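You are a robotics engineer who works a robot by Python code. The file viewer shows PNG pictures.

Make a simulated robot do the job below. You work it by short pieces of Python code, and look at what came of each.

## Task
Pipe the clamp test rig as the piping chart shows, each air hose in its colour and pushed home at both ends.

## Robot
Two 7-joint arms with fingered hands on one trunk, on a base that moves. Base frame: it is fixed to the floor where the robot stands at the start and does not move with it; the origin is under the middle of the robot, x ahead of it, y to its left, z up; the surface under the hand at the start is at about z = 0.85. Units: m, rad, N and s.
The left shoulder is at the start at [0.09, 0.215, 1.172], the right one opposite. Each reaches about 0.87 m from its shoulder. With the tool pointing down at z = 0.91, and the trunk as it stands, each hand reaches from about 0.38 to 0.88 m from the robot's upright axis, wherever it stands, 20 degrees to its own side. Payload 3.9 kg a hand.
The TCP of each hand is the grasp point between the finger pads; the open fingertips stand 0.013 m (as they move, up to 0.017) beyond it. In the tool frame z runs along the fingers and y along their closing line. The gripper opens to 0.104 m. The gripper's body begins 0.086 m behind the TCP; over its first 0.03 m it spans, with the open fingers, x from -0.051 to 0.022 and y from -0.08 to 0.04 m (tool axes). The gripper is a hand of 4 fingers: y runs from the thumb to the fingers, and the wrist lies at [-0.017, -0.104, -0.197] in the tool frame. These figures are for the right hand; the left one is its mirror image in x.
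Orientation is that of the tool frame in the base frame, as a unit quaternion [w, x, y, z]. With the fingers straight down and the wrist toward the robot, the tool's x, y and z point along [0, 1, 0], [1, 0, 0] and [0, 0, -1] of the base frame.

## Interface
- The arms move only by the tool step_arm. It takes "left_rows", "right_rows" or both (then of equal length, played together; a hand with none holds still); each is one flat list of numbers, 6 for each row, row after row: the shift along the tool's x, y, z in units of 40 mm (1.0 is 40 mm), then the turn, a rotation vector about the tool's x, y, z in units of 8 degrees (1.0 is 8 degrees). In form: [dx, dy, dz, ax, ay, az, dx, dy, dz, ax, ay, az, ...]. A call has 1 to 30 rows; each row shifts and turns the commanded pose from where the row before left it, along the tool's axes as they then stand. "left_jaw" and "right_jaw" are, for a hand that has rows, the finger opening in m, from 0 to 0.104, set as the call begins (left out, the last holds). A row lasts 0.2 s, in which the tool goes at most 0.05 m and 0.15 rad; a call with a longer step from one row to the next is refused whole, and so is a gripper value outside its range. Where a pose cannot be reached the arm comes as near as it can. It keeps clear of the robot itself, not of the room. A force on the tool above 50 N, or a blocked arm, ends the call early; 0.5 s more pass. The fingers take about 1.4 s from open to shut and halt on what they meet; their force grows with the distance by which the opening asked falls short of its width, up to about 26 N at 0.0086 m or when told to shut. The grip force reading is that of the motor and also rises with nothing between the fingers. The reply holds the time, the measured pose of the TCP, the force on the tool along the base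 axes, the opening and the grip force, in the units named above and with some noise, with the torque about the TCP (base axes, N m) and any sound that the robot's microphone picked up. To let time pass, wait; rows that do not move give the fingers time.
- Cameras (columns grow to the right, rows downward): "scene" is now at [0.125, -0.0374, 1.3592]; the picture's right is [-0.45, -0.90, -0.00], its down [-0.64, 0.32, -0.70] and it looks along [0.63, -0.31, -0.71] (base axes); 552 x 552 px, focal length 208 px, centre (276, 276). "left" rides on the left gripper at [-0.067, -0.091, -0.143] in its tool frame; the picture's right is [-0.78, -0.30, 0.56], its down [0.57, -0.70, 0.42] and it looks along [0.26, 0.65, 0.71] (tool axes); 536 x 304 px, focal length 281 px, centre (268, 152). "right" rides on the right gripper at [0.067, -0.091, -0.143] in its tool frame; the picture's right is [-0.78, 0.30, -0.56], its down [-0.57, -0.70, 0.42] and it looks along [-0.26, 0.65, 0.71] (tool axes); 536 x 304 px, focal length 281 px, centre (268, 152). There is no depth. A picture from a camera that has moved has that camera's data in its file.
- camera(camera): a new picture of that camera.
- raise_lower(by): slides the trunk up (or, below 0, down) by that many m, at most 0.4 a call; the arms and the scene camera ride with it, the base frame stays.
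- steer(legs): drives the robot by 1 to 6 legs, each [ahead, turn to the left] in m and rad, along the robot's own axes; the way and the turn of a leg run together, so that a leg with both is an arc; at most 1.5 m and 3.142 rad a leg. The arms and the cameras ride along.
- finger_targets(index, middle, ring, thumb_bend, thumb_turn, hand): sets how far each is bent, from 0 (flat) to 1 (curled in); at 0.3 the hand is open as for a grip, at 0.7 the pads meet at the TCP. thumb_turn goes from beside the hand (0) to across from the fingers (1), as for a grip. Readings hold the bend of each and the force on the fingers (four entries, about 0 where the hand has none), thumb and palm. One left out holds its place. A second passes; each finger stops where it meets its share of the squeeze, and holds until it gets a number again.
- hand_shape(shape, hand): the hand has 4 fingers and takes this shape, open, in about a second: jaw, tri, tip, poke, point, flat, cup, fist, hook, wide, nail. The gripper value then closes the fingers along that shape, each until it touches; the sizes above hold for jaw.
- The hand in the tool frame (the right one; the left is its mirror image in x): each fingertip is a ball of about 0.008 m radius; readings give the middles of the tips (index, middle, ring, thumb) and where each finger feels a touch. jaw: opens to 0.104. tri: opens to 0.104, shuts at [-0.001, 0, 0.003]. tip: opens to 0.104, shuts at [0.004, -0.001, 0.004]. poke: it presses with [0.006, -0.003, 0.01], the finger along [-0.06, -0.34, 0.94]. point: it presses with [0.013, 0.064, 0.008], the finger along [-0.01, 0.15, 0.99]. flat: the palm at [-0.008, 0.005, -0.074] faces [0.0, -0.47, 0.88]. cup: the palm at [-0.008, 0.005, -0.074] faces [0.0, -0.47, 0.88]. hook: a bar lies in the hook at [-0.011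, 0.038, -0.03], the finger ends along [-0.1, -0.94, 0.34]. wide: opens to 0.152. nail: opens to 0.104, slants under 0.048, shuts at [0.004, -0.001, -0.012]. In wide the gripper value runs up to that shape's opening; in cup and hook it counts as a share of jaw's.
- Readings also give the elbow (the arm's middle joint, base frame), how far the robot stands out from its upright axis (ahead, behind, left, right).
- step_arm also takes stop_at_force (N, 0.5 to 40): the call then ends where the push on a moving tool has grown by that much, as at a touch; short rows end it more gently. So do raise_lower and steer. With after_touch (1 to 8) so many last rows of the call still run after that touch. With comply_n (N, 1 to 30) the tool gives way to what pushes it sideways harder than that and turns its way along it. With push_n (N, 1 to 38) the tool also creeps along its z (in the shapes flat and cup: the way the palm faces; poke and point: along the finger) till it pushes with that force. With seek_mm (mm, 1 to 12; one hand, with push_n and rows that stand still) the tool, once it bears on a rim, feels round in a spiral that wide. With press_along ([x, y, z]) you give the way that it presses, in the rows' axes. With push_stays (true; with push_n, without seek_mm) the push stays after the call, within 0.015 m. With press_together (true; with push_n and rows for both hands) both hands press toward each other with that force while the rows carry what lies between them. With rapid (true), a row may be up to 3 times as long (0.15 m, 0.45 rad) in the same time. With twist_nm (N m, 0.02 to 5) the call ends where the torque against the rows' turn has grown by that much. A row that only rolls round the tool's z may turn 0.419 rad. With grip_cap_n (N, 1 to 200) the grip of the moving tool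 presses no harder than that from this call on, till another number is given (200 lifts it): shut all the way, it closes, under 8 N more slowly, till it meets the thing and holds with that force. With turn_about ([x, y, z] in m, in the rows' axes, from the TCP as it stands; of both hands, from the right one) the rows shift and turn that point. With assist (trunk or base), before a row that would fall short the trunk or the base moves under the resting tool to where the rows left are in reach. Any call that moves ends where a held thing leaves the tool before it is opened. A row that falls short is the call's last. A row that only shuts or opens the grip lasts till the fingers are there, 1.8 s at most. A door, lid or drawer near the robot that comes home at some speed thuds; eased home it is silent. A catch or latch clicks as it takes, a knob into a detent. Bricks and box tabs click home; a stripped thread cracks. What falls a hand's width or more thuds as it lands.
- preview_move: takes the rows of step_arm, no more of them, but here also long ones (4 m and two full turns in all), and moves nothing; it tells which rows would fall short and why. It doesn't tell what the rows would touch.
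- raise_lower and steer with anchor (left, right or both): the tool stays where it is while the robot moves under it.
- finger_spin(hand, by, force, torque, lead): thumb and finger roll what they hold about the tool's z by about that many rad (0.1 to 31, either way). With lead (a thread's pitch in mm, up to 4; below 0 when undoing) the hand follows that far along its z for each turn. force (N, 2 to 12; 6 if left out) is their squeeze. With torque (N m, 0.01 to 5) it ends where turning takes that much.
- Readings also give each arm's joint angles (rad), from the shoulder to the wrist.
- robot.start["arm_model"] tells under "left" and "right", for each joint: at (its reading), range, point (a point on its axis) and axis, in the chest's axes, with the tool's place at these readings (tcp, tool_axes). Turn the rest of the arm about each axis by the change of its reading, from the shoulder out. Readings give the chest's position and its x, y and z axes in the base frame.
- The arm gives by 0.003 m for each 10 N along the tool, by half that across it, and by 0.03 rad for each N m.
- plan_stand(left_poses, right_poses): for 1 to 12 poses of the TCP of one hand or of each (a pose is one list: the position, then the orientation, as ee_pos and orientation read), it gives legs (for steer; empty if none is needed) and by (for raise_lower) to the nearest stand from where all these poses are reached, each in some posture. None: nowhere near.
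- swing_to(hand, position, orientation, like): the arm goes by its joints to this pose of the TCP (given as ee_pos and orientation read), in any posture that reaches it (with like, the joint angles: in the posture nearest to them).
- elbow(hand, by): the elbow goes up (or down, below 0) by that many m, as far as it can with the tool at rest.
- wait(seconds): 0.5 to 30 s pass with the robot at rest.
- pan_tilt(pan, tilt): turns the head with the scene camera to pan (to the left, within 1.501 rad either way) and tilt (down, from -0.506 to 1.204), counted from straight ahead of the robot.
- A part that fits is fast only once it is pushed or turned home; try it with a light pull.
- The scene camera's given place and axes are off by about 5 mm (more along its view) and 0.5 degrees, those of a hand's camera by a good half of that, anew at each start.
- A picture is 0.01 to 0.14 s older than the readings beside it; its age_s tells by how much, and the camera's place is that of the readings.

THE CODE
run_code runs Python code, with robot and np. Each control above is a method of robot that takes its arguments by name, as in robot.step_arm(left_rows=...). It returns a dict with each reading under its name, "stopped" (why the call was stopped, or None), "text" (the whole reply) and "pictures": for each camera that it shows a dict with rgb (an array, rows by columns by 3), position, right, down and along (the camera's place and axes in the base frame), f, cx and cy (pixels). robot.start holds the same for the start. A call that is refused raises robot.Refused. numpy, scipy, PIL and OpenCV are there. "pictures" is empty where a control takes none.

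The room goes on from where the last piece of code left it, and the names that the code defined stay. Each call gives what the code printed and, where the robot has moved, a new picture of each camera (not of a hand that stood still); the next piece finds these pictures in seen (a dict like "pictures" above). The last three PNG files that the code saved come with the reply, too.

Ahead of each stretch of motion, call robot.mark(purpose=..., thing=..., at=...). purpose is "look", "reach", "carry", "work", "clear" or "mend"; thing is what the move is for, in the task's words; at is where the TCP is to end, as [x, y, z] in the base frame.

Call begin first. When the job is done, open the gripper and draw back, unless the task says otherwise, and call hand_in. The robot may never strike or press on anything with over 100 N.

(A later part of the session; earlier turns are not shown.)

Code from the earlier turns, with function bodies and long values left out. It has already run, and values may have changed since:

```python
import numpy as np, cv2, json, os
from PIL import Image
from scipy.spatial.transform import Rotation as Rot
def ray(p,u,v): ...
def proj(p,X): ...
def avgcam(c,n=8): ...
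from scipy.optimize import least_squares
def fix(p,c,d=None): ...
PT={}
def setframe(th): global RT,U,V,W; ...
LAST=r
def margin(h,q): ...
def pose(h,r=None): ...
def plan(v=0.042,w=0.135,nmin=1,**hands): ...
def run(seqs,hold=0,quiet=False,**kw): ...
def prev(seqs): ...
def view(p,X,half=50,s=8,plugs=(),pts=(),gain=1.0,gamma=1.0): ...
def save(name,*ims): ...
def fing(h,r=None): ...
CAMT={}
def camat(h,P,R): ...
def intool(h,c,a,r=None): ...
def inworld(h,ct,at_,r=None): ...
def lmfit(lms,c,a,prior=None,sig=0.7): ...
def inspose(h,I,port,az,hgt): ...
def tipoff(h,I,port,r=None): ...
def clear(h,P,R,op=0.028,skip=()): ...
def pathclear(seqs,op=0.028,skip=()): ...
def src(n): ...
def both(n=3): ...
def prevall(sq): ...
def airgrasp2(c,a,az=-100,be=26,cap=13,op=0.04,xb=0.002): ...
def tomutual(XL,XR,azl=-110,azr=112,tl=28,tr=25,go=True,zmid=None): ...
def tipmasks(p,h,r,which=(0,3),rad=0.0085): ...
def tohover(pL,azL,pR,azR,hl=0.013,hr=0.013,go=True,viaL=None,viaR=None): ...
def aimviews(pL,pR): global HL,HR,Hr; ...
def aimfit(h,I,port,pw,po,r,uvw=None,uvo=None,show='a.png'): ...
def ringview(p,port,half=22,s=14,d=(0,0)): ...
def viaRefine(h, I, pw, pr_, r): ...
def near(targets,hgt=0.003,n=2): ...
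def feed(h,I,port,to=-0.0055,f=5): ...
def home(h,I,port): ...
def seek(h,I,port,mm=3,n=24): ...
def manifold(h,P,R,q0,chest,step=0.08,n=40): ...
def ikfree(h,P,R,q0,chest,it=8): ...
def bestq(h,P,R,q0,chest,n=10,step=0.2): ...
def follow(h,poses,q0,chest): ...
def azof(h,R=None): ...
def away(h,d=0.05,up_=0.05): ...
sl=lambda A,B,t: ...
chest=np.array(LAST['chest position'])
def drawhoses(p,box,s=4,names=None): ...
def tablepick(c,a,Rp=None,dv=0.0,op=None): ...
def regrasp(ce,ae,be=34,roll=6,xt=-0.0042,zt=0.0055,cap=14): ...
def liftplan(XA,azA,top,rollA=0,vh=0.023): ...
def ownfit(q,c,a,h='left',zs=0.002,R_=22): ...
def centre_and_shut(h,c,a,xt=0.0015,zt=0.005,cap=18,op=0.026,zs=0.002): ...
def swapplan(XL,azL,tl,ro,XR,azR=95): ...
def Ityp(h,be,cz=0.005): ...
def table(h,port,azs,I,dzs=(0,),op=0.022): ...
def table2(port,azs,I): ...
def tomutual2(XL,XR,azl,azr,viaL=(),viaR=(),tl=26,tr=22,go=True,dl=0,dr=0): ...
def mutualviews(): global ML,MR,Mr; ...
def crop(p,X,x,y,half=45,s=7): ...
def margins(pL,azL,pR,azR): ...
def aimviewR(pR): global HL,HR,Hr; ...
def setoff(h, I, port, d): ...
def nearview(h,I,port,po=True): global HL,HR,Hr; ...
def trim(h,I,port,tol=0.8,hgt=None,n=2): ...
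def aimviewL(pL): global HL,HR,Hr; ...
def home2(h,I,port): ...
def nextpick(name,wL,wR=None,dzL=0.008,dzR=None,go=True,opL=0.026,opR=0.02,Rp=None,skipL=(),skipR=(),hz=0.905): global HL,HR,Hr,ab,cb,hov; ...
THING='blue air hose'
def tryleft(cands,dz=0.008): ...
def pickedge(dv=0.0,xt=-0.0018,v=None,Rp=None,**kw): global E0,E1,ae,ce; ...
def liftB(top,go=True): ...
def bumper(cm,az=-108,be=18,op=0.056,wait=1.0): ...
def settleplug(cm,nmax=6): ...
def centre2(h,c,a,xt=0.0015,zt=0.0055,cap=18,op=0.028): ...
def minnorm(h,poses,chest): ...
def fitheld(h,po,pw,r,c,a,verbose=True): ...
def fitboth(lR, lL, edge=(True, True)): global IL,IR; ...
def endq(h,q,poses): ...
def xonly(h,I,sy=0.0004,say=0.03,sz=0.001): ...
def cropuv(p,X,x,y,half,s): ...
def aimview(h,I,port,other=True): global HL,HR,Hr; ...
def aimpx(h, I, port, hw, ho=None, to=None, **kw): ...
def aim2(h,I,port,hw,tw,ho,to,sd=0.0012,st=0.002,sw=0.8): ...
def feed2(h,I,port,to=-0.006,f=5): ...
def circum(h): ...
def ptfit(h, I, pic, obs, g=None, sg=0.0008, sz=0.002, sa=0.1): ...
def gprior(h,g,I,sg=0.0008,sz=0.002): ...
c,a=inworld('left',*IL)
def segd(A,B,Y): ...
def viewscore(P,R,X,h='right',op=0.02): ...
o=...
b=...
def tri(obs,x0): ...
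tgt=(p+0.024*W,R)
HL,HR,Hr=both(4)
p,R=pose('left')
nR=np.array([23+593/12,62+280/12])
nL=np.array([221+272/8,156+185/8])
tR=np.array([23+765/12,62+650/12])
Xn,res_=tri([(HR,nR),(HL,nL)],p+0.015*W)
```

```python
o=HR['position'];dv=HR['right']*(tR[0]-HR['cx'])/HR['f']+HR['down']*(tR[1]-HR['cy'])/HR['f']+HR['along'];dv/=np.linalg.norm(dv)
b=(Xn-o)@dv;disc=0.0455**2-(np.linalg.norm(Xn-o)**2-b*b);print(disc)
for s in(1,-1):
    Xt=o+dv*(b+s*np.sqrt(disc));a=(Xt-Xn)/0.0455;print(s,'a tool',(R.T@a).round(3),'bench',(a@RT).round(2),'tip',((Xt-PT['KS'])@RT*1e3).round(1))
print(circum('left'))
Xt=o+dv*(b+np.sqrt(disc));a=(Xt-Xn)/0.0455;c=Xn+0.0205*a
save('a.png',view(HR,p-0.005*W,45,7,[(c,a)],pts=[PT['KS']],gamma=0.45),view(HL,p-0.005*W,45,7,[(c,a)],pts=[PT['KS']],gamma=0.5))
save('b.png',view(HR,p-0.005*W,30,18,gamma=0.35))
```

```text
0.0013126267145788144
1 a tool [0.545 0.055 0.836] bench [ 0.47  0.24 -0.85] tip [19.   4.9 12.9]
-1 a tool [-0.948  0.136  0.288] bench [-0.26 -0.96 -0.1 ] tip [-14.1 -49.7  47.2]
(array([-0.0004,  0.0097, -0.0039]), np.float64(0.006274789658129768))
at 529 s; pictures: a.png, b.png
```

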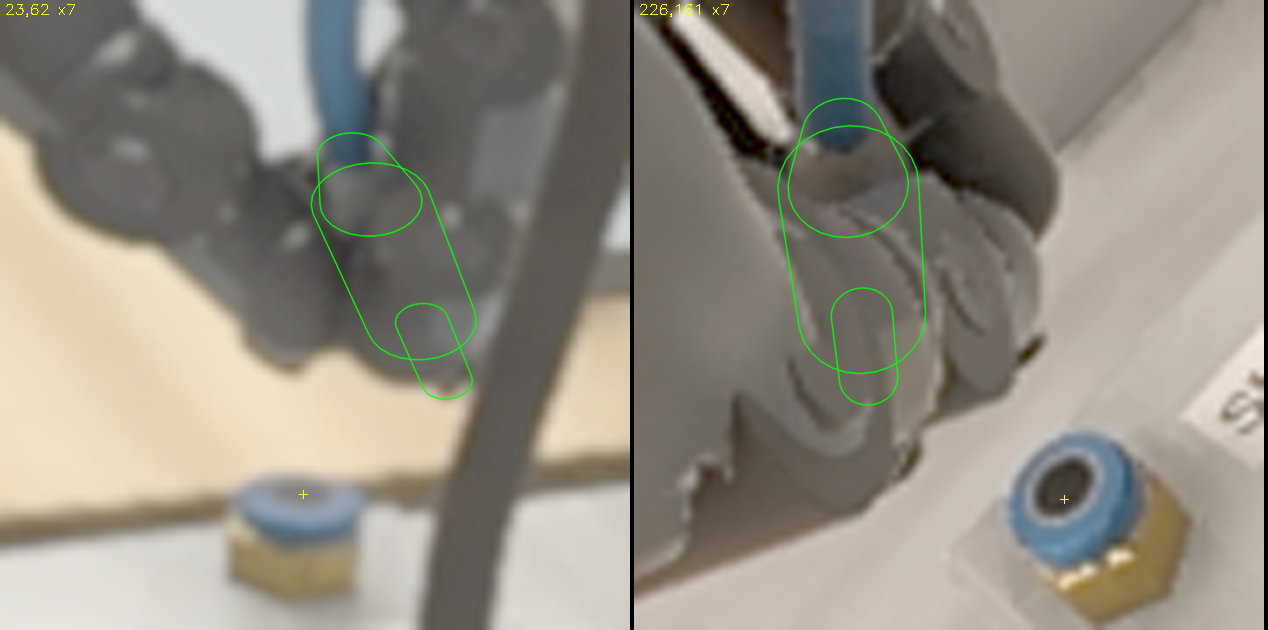

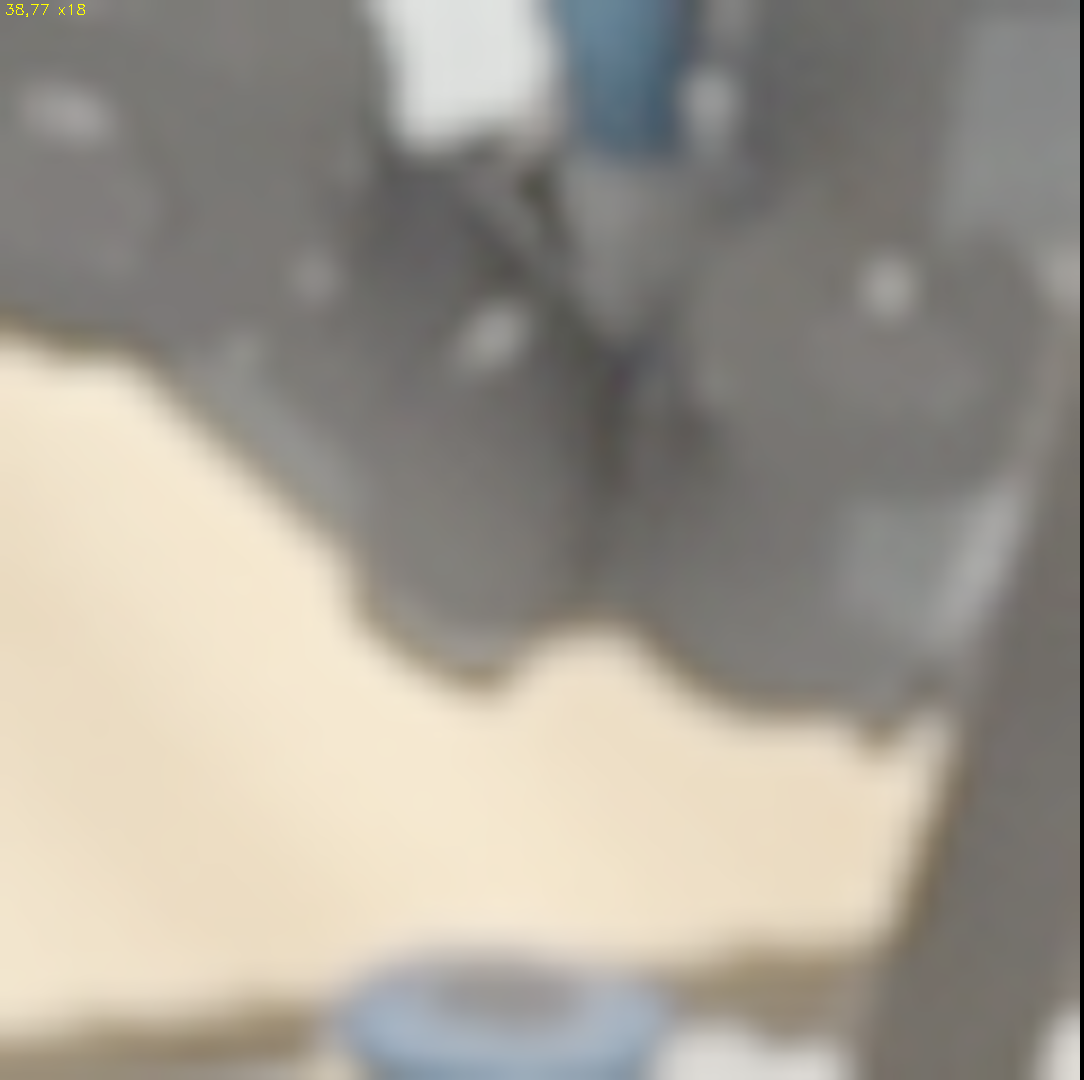

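```python
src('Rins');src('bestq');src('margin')
# hose direction at the neck from both pictures
def hdir3(obs,X):
    ns=[]
    for p_,d2 in obs:
        uv=proj(p_,X);r0=ray(p_,*uv);r1=ray(p_,*(uv+10*np.array(d2)));r0=r0[1] if isinstance(r0,tuple) else r0;r1=r1[1] if isinstance(r1,tuple) else r1;ns.append(np.cross(r0,r1))
    a=np.cross(*ns);a/=np.linalg.norm(a);return a*(-np.sign(a[2]))
for dl in(0.06,0.12,0.2):
  for dr in(0.2,0.3,0.4):
    a_=hdir3([(HL,(dl,1)),(HR,(dr,1))],Xn);print(dl,dr,(R.T@a_).round(2),(a_@RT).round(2))
at_=np.array([0.45,0.12,0.885]);at_/=np.linalg.norm(at_);nk=R.T@(Xn-p);I2=(nk+0.0205*at_,at_);print(I2)
q0=np.array(LAST['left_joint angles']);print(q0,azof('left'))
for az in(-170,-155,-140,-125,-115,-100,-85,-70,-55):
    P1,R1=inspose('left',I2,'KS',az,0.012)
    path=[(p+(P1-p)*t,sl(R,R1,t)) for t in np.linspace(0.1,1,10)]+[inspose('left',I2,'KS',az,-0.02)]
    qs=follow('left',path,q0,chest)
    print(az,round(np.rad2deg(Rot.from_matrix(R1@R.T).magnitude())),[None if q is None else round(float(margin('left',q)),2) for q in qs[1::2]+qs[-1:]],None if qs[-1] is None else qs[-1].round(2),clear('left',*path[-1],0.004,('KS','2A-KS')))
```

```text
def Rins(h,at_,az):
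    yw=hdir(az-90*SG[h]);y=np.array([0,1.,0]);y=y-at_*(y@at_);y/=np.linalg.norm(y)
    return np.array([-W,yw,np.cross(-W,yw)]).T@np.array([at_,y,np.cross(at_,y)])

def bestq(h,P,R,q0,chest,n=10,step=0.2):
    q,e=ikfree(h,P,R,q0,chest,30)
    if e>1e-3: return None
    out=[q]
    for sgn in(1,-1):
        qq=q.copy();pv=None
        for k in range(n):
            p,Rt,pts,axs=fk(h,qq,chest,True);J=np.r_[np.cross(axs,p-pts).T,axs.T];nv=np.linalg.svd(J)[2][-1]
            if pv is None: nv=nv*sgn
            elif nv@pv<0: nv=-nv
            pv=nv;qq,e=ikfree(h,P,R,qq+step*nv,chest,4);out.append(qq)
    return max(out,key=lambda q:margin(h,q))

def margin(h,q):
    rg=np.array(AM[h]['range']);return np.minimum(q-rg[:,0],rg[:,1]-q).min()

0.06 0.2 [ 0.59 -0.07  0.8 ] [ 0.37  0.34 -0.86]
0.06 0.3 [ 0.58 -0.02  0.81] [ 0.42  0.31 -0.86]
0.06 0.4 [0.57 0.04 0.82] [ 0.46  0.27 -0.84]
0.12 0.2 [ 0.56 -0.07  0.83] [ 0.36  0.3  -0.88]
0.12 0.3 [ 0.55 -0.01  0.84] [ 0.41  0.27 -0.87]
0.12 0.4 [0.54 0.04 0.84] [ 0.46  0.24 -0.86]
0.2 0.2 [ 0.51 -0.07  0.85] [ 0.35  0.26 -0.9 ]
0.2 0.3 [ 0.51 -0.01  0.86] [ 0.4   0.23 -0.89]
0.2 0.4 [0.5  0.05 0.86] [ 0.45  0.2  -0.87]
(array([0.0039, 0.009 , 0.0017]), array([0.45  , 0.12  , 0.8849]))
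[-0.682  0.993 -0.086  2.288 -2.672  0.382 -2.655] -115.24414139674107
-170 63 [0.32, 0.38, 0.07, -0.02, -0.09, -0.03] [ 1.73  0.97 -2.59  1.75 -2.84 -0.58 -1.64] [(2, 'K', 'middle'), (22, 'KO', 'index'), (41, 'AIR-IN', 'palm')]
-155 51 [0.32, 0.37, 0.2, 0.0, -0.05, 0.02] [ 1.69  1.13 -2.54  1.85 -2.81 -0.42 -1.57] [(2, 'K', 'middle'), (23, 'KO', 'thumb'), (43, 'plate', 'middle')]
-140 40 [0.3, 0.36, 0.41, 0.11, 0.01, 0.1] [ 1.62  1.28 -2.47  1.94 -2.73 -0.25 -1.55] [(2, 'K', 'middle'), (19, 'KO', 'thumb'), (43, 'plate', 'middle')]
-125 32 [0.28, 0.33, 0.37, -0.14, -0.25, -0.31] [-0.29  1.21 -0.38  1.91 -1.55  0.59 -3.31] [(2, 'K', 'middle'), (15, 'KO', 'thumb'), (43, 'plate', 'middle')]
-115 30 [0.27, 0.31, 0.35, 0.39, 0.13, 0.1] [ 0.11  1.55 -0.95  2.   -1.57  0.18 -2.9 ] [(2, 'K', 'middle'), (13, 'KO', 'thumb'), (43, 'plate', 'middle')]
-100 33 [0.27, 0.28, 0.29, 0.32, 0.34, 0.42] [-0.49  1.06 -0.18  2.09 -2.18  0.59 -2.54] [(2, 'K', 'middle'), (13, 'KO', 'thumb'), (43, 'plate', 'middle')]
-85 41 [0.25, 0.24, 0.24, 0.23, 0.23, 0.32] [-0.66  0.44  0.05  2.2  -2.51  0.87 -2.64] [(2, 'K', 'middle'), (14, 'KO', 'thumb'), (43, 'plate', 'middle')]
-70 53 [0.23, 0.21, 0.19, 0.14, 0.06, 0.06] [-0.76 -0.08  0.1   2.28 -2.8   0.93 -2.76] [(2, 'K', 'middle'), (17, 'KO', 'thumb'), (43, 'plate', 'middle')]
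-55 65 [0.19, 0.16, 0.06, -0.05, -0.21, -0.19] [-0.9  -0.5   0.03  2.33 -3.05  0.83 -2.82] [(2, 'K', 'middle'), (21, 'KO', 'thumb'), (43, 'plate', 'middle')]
at 529 s; pictures: none, as the robot has not moved
```

```python
at_=np.array([0.52,0.05,0.85]);at_/=np.linalg.norm(at_);IL=(nk+0.0205*at_,at_)
pl=inspose('left',IL,'KS',-100,0.014)
sq=plan(left=[pl],v=0.02,w=0.1);print(len(sq['left']));pathclear(sq,0.004,skip=('KS','2A-KS'))
r=prev(sq)
if 'every row' in r['text']:
    robot.mark(purpose="mend",thing=THING,at=[float(x) for x in pl[0]])
    run(sq);fing('left')
    HL,HR,Hr=both(4);c,a=inworld('left',*IL);print(tipoff('left',IL,'KS'))
    save('a.png',view(HR,PT['KS']+0.02*W,35,9,gamma=0.5),view(HR,PT['KS']+0.02*W,35,9,[(c,a)],pts=[PT['KS']],gamma=0.5))
    save('b.png',view(HL,PT['KS']+0.02*W,45,7,gamma=0.5),view(HL,PT['KS']+0.02*W,45,7,[(c,a)],pts=[PT['KS']],gamma=0.5))
```

```text
8
 clearance left [((29, 'K', 'thumb'), 0), ((31, 'K', 'thumb'), 1), ((32, 'KO', 'thumb'), 2)]
8 rows: every row is in reach
left fingertips at the last pose, as now bent (base frame): [[0.362, 0.198, 0.956], [0.344, 0.216, 0.953], [0.345, 0.265, 0.995], [0.351, 0.204, 0.958]]
t 530.4 stopped None
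  left pinch [0.3917 0.1019 0.9544] F [0.1, -0.4, -0.1] open 0.0 grip 17.9 q [-0.597, 1.203, -0.115, 2.173, -2.084, 0.417, -2.499]
  > left joints allow a turn about the tool's z of: [0.0, -6.283]
  err left [-2.1  0.9 -1.1] mm 0.11 deg
   left_bend [0.68, 0.75, 1.0, 0.73, 1.0]
   left_finger forces [18.8, 19.4, 0.0, 0.0, 13.6, 0.0]
   left_fingertips [[-0.0079, 0.0096, 0.0046], [0.0108, -0.0068, -0.0026], [0.0297, -0.0039, -0.0635], [-0.0032, -0.0004, -0.0002]]
   left_touch [[-0.0065, 0.0119, -0.0028], [0.0061, 0.0075, -0.0052], None, [-0.0012, 0.0031, -0.0018]]
   left_wrist_torque [-0.01, -0.01, 0.0]
[-2.1  1.  12.9]
at 531 s; pictures: scene, left, a.png, b.png
```

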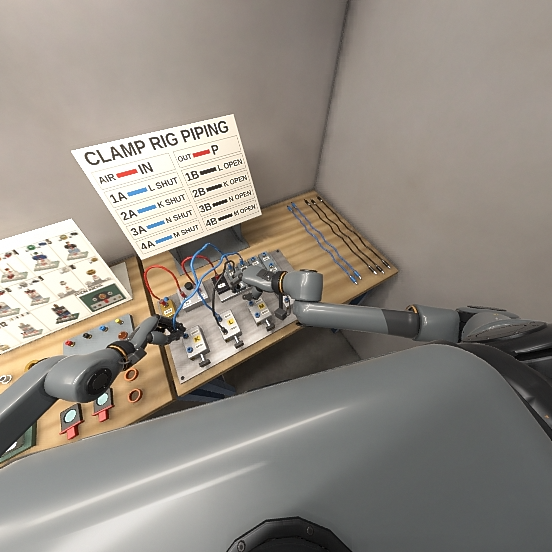

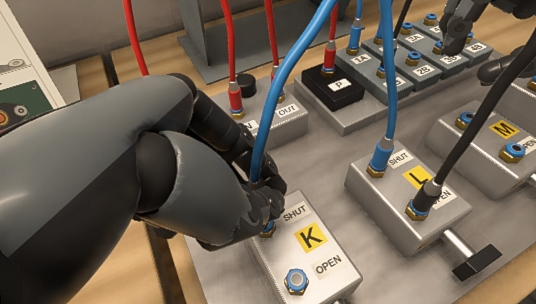

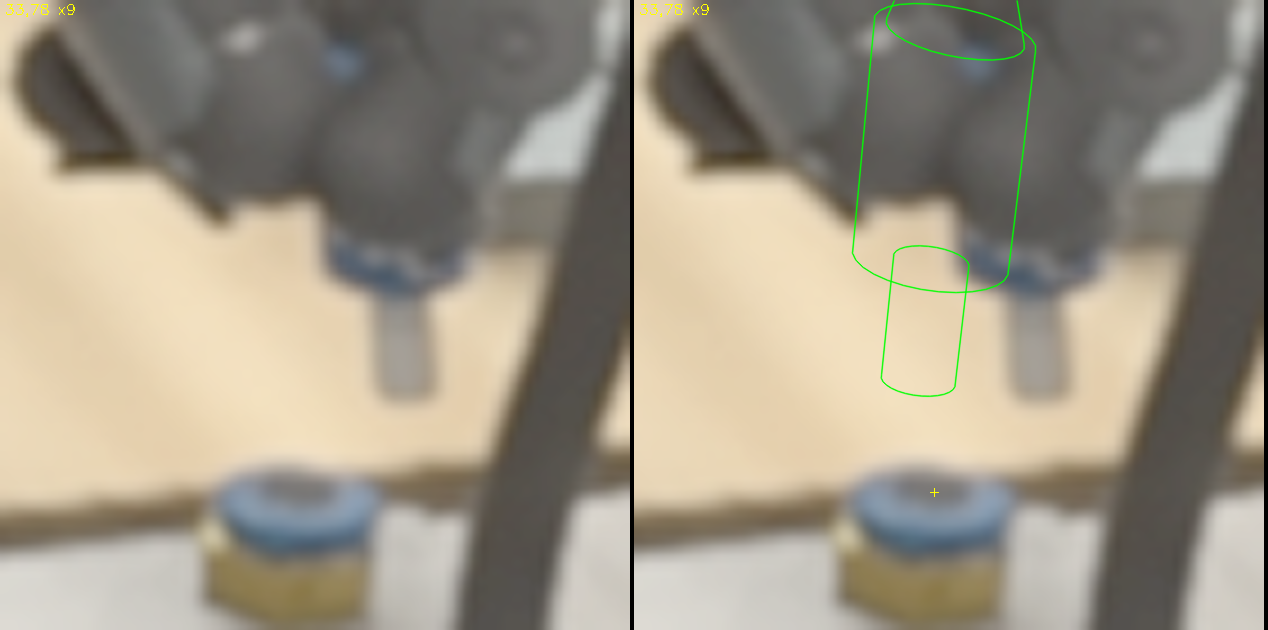

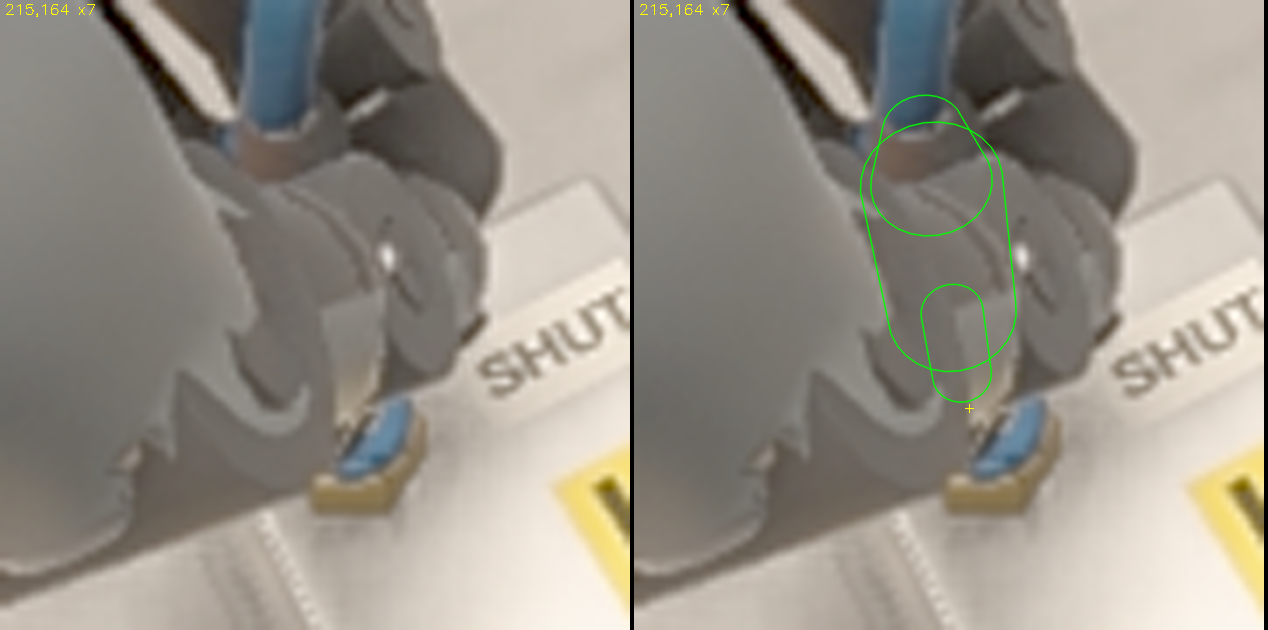

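```python
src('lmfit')
save('a.png',view(HR,PT['KS']+0.03*W,45,12,gamma=0.45))
print(proj(HR,PT['KS']),proj(HR,PT['KS']+0.04*W),proj(HR,PT['KS']+0.001*U)-proj(HR,PT['KS']),proj(HR,PT['KS']+0.001*V)-proj(HR,PT['KS']))
```

```text
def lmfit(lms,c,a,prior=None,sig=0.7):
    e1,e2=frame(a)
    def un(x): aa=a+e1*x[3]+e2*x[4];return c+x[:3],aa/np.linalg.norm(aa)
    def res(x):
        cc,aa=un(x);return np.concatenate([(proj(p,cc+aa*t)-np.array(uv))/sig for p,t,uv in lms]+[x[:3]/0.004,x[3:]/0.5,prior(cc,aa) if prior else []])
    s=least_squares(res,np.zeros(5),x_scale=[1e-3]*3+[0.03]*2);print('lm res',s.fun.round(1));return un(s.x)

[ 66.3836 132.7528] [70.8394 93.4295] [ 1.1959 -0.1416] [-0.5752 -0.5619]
at 531 s; pictures: a.png
```

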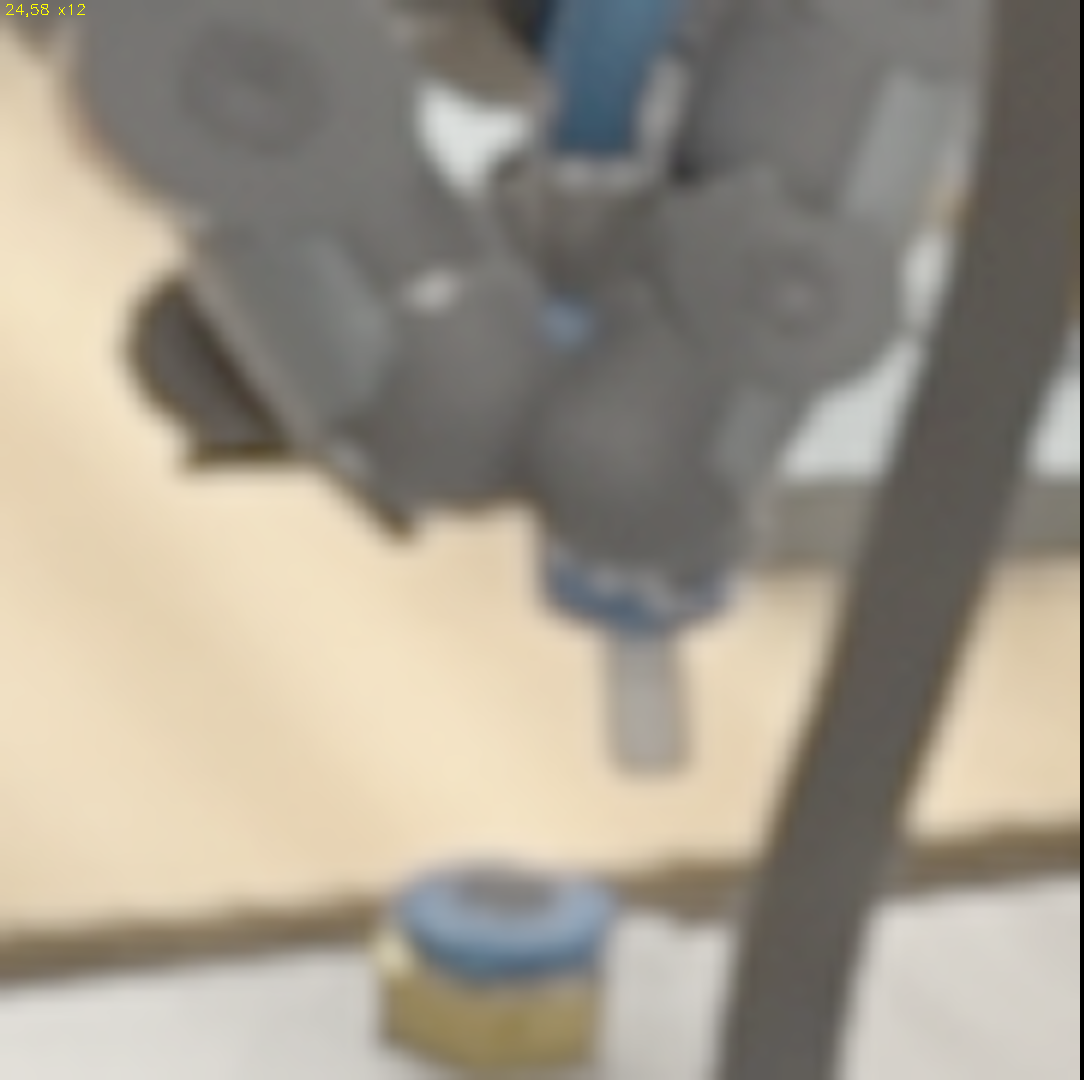

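```python
p,R=pose('left');c,a=inworld('left',*IL)
g=circum('left')[0];print(g)
def pri(c,a):
    ct,at_=intool('left',c,a);return list((ct+at_*(g[2]-ct[2])/at_[2]-g)[:2]/0.002)
lm=[(HR,-0.0205,(24+595/12,58+152/12)),(HR,0.025,(24+650/12,58+765/12)),(HL,-0.0205,(215+278/7,164+108/7))]
c,a=lmfit(lm,c,a,prior=pri);I3=intool('left',c,a);print(I3,(a@RT).round(2),tipoff('left',I3,'KS'))
save('a.png',view(HR,PT['KS']+0.03*W,40,8,[(c,a)],pts=[PT['KS']],gamma=0.5),view(HL,PT['KS']+0.03*W,40,7,[(c,a)],pts=[PT['KS']],gamma=0.5))
S=fix(avgcam('scene',6),'scene')
save('b.png',view(S,PT['KS']+0.03*W,20,30,gamma=0.5),view(S,PT['KS']+0.03*W,20,30,[(c,a)],pts=[PT['KS']],gamma=0.5))
```

```text
[-0.0002  0.0097 -0.0033]
lm res [-1.2  0.7 -0.2  0.  -0.2 -0.9  1.3 -0.6  0.4  0.4  0.1  0.1  0.8]
(array([0.0018, 0.0122, 0.001 ]), array([0.3654, 0.181 , 0.9131])) [ 0.1  -0.18 -0.98] [ 4.6 -7.6 15.1]
at 534 s; pictures: a.png
```

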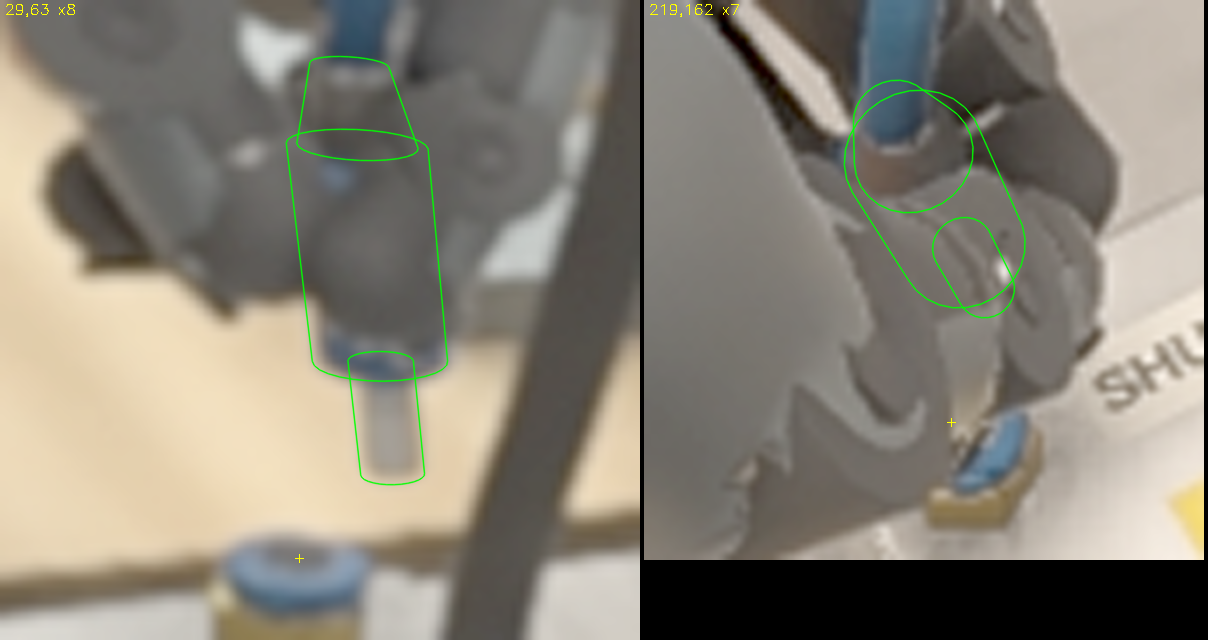

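```python
IL=I3;P0_,H0R,H0L=pose('left'),HR,HL;r0_=LAST
pl=inspose('left',IL,'KS',-108,0.008)
sq=plan(left=[pl],v=0.012,w=0.1);print(len(sq['left']));pathclear(sq,0.004,skip=('KS','2A-KS'))
qs=follow('left',[inspose('left',IL,'KS',-108,z) for z in(0.008,-0.02)],LAST['left_joint angles'],chest);print([round(float(margin('left',q)),2) for q in qs])
r=prev(sq)
if 'every row' in r['text']:
    robot.mark(purpose="mend",thing=THING,at=[float(x) for x in pl[0]])
    run(sq);fing('left')
    HL,HR,Hr=both(4);c,a=inworld('left',*IL);print(tipoff('left',IL,'KS'))
    save('a.png',view(HR,PT['KS']+0.022*W,40,14,gamma=0.45))
    save('b.png',view(HR,PT['KS']+0.022*W,40,7,[(c,a)],pts=[PT['KS']],gamma=0.5),view(HL,PT['KS']+0.02*W,45,7,[(c,a)],pts=[PT['KS']],gamma=0.5))
```

```text
5
 clearance left [((30, 'K', 'middle'), 4), ((31, 'K', 'middle'), 3), ((31, 'KO', 'thumb'), 2)]
[0.38, 0.44]
5 rows: every row is in reach
left fingertips at the last pose, as now bent (base frame): [[0.357, 0.2, 0.948], [0.342, 0.222, 0.951], [0.357, 0.261, 0.999], [0.348, 0.208, 0.952]]
t 537.7 stopped None
  left pinch [0.3891 0.1063 0.95  ] F [0.3, -0.3, -0.3] open 0.0 grip 17.9 q [-0.386, 1.288, -0.211, 2.161, -2.046, 0.679, -2.541]
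  > left joints allow a turn about the tool's z of: [0.175, -5.934]
  err left [-0.1 -0.3  1.5] mm 0.42 deg
   left_bend [0.68, 0.75, 1.0, 0.74, 1.0]
   left_finger forces [18.3, 16.4, 0.0, 0.0, 12.9, 0.0]
   left_fingertips [[-0.0079, 0.0096, 0.0046], [0.0114, -0.0081, -0.0027], [0.0297, -0.0039, -0.0635], [-0.002, -0.0012, 0.0006]]
   left_touch [[-0.0058, 0.0116, -0.003], [0.0059, 0.0093, -0.0076], None, [-0.0009, 0.0042, -0.0029]]
   left_wrist_torque [0.0, 0.06, -0.02]
[-0.3 -0.5  9.5]
at 538 s; pictures: scene, left, a.png, b.png
```

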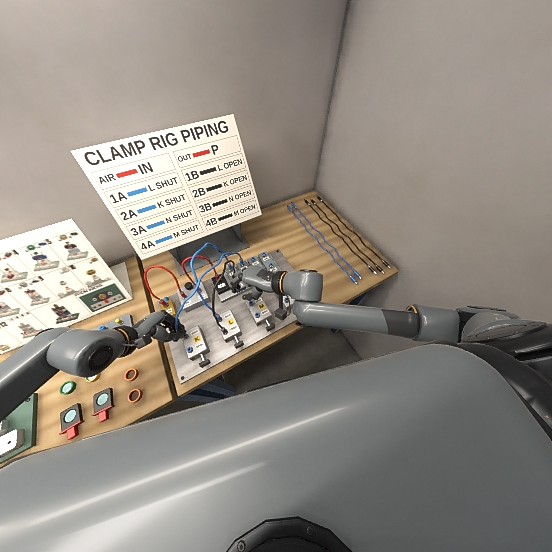

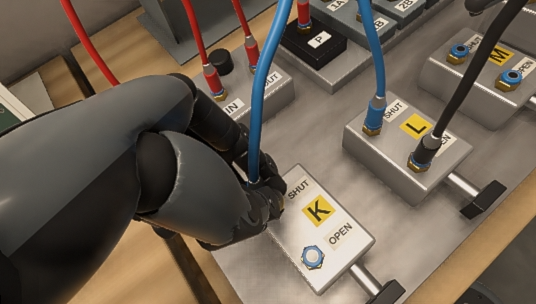

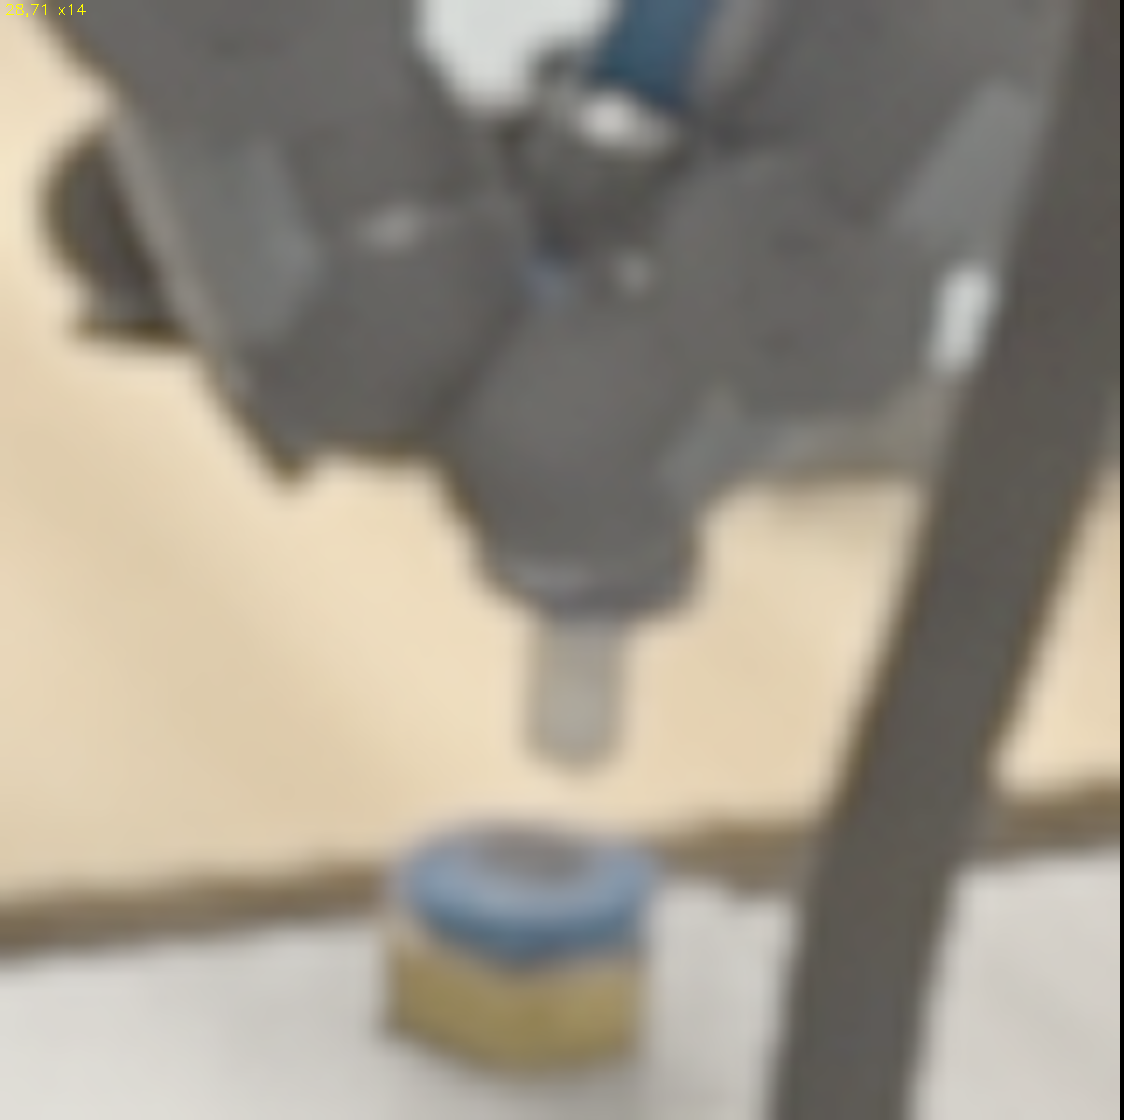

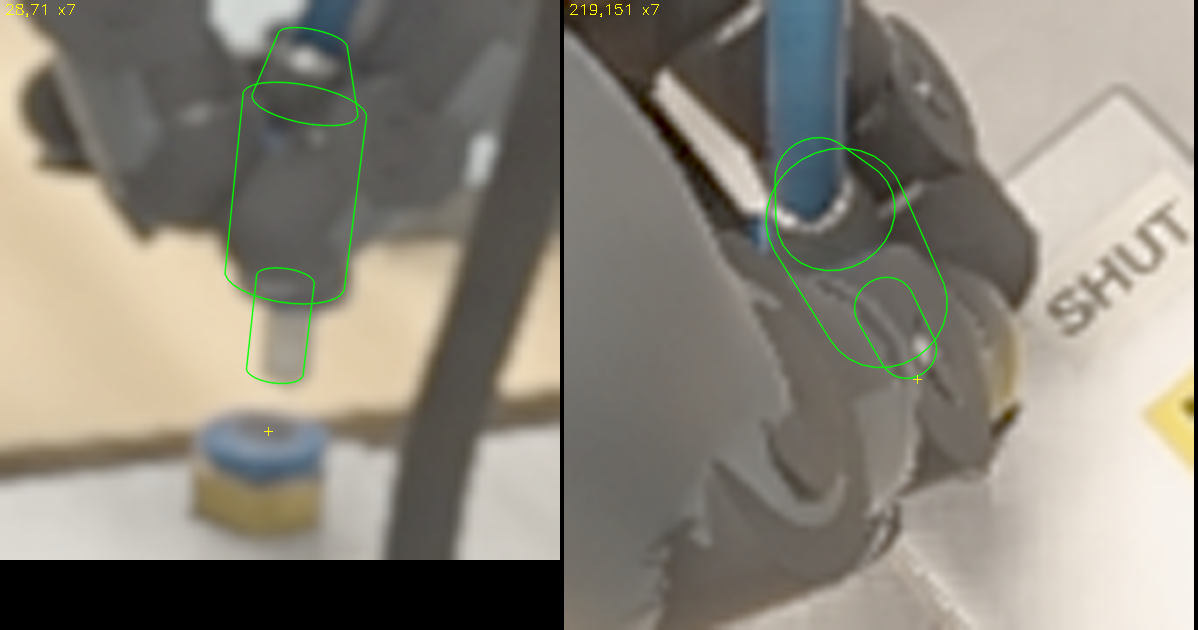

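```python
c,a=inworld('left',*IL);g=circum('left')[0]
off=np.array([-0.4,-0.5])
lm=[(HR,-0.0205,np.array((28+640/14,71+88/14))-off),(HR,0.025,np.array((28+574/14,71+752/14))-off),(HL,-0.0205,(219+248/7,151+187/7))]
c,a=lmfit(lm,c,a,prior=pri);I3=intool('left',c,a);print(I3,(a@RT).round(2),tipoff('left',I3,'KS'))
IL=I3
robot.mark(purpose="work",thing=THING,at=[float(x) for x in pose('left')[0]-0.022*W])
ok=feed2('left',IL,'KS',f=3);print(ok);fing('left')
HL,HR,Hr=both(4);c,a=inworld('left',*IL);print(tipoff('left',IL,'KS'))
save('a.png',view(HR,PT['KS']+0.015*W,40,14,gamma=0.45))
save('b.png',view(HR,PT['KS']+0.015*W,40,7,[(c,a)],pts=[PT['KS']],gamma=0.5),view(HL,PT['KS']+0.02*W,45,7,[(c,a)],pts=[PT['KS']],gamma=0.5))
```

```text
lm res [-1.6  0.6 -0.1  0.1 -0.4 -1.2  0.2  0.1 -0.4  0.1  0.   0.   0.9]
(array([0.0025, 0.0134, 0.0021]), array([0.345 , 0.2068, 0.9155])) [ 0.02 -0.03 -1.  ] [ 1.2 -1.2  8. ]
left feed [ 1.4 -0.4  0.4] [-1.1  0.2  0.8] stopped in row 3 (left
False
   left_bend [0.68, 0.76, 1.0, 0.74, 1.0]
   left_finger forces [19.7, 16.2, 0.1, 0.0, 12.8, 0.1]
   left_fingertips [[-0.0067, 0.0087, 0.0059], [0.0114, -0.0081, -0.0027], [0.0297, -0.0039, -0.0635], [-0.002, -0.0012, 0.0006]]
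   left_touch [[-0.0059, 0.0122, -0.0042], [0.0061, 0.0097, -0.0072], None, [-0.0013, 0.0032, -0.0022]]
   left_wrist_torque [0.0, 0.0, 0.02]
[ 1.4 -0.4  0.4]
at 539 s; pictures: scene, left, a.png, b.png
```

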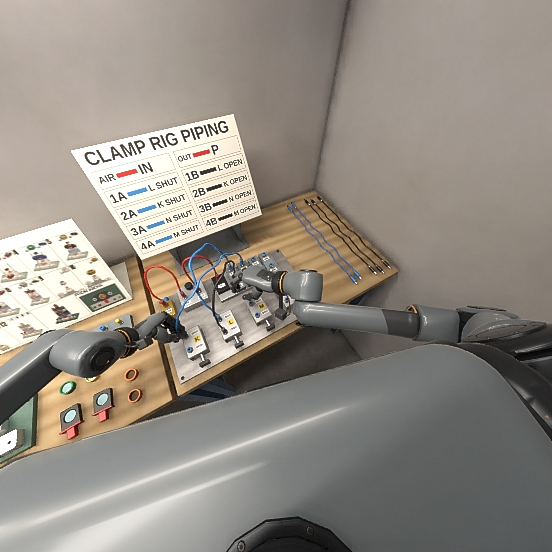

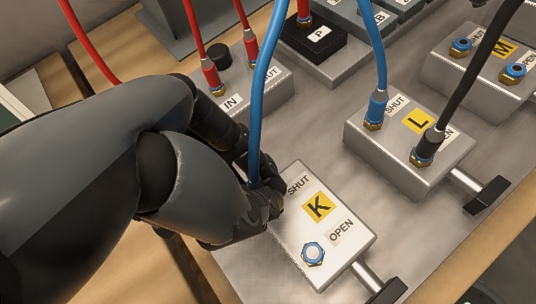

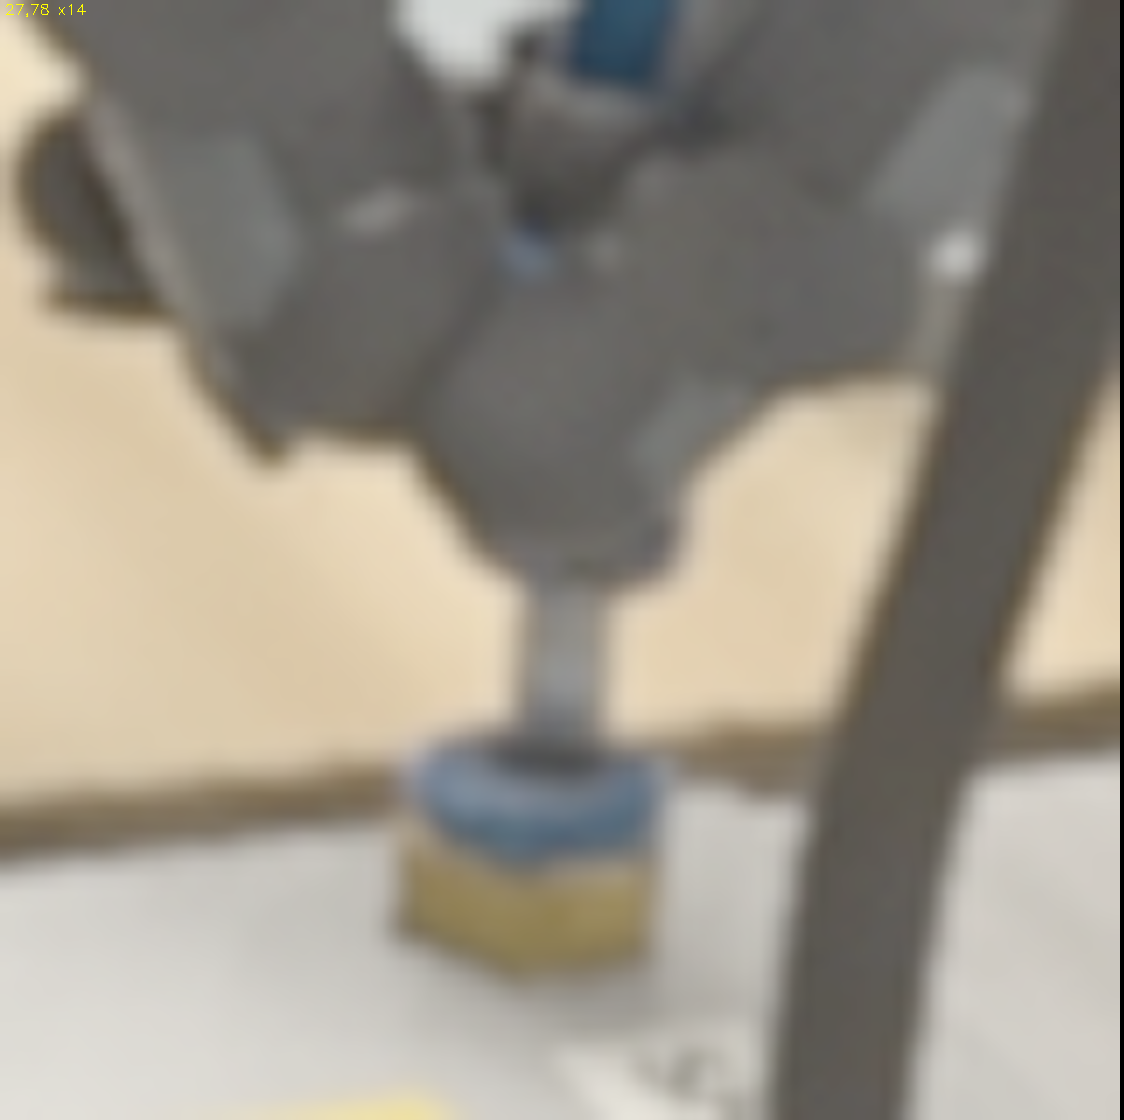

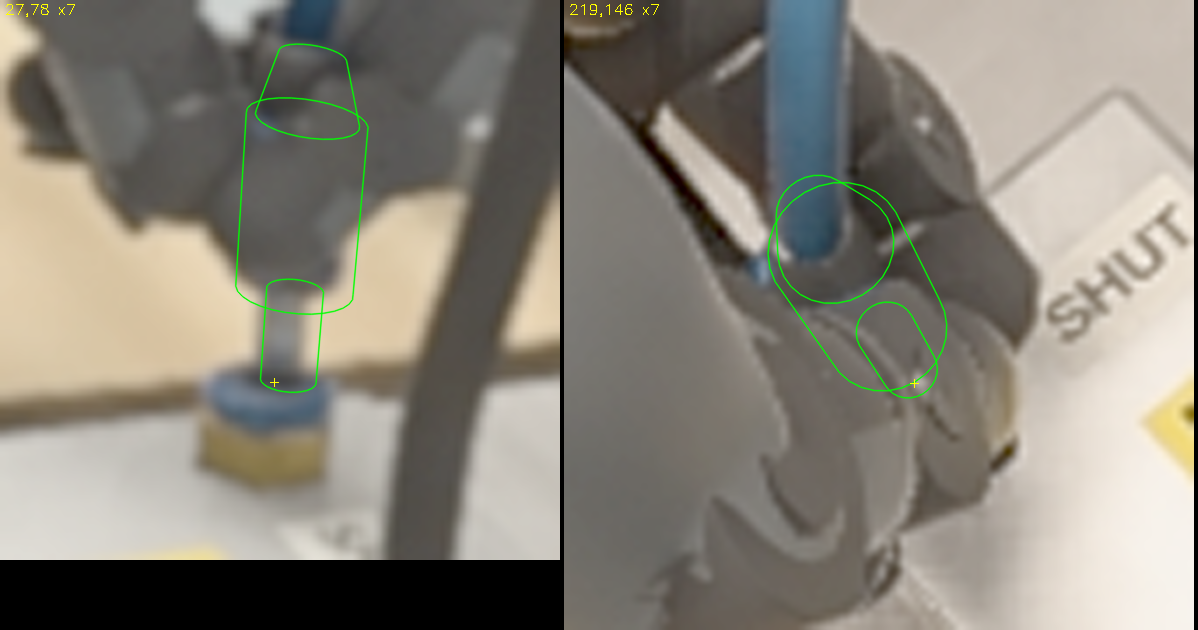

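```python
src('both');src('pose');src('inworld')
print(pose('left')[0]@RT,pose('left',Hr)[0]@RT)
print(tipoff('left',IL,'KS'),tipoff('left',IL,'KS',Hr))
print((camat('left',*pose('left'))['position']-HL['position'])@RT*1e3)
print(LAST['text'])
```

```text
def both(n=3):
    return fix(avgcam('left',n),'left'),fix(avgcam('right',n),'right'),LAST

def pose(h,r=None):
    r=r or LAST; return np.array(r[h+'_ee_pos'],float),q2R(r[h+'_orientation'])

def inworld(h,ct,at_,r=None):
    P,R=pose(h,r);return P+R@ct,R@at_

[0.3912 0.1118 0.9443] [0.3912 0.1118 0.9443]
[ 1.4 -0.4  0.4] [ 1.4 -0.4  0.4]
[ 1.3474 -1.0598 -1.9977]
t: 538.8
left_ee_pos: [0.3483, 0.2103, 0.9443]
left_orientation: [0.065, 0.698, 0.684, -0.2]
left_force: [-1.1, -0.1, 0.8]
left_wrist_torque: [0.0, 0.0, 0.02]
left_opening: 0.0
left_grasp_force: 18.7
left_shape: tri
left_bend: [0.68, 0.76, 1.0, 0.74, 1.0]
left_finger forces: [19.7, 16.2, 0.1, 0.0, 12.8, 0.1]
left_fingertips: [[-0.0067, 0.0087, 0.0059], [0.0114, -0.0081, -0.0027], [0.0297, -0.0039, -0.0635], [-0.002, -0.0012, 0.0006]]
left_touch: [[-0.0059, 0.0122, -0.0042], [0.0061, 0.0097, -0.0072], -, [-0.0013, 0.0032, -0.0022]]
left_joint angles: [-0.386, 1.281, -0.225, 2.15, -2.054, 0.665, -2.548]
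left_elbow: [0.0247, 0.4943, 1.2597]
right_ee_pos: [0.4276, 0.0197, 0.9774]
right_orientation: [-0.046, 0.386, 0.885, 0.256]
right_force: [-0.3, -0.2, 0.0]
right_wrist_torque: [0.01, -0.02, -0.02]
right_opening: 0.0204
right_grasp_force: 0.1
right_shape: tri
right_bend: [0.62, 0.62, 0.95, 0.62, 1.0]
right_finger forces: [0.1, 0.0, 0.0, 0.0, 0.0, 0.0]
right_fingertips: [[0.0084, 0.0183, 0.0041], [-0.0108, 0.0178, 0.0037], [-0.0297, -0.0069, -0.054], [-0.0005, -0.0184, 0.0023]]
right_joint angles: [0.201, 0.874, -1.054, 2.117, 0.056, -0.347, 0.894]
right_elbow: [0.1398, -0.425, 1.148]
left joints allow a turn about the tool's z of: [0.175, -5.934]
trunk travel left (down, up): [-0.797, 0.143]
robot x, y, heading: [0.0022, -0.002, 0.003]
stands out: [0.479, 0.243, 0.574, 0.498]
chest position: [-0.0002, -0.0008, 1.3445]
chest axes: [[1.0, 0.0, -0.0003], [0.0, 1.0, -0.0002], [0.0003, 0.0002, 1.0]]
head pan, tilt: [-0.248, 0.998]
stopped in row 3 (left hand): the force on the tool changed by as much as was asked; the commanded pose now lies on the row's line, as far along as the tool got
at 539 s; pictures: none, as the robot has not moved
```

```python
r=robot.camera(camera='left');print(r.keys());print(r['text'][:600]);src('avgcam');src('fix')
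print({k:v for k,v in r['pictures']['left'].items() if k!='rgb'})
```

```text
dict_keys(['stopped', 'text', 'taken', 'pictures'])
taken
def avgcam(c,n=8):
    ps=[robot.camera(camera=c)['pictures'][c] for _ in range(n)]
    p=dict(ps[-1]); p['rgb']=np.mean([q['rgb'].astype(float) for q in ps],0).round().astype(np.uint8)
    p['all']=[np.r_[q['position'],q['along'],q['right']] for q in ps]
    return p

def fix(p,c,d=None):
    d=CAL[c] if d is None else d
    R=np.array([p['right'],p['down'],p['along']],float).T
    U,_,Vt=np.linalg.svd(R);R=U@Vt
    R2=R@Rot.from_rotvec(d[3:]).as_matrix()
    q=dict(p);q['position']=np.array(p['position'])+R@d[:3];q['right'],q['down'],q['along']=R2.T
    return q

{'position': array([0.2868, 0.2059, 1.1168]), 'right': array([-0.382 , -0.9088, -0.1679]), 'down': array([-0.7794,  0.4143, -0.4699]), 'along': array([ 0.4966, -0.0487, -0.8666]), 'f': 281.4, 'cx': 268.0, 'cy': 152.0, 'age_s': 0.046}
at 539 s; pictures: none, as the robot has not moved
```

```python
A_=np.array(HL['all']);print(A_.std(0).round(4))
def fresh(h,pic):
    # settled TCP pose from a picture's camera pose
    global LAST
    o,A,f=CAMT[h];B=np.array([pic['right'],pic['down'],pic['along']]).T;R=B@A.T;U_,_,Vt=np.linalg.svd(R);R=U_@Vt
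    P=pic['position']-R@o;P0,R0=pose(h);print('fresh',h,((P-P0)@RT*1e3).round(1),np.rad2deg(Rot.from_matrix(R@R0.T).magnitude()).round(2))
    LAST=dict(LAST);LAST[h+'_ee_pos']=list(P);q=Rot.from_matrix(R).as_quat();LAST[h+'_orientation']=[q[3],q[0],q[1],q[2]]
fresh('left',HL);fresh('right',HR);print(tipoff('left',IL,'KS'))
c,a=inworld('left',*IL)
HL,HR,Hr=both(6)
save('a.png',view(HR,PT['KS'],18,30,gamma=0.7))
save('b.png',view(HR,PT['KS']+0.015*W,40,7,[(c,a)],pts=[PT['KS']],gamma=0.5))
```

```text
[0. 0. 0. 0. 0. 0. 0. 0. 0.]
fresh left [-1.8  1.3  1.8] 0.2
fresh right [1.1 0.  1.7] 0.37
[-0.5  0.9  2.2]
at 539 s; pictures: a.png, b.png
```

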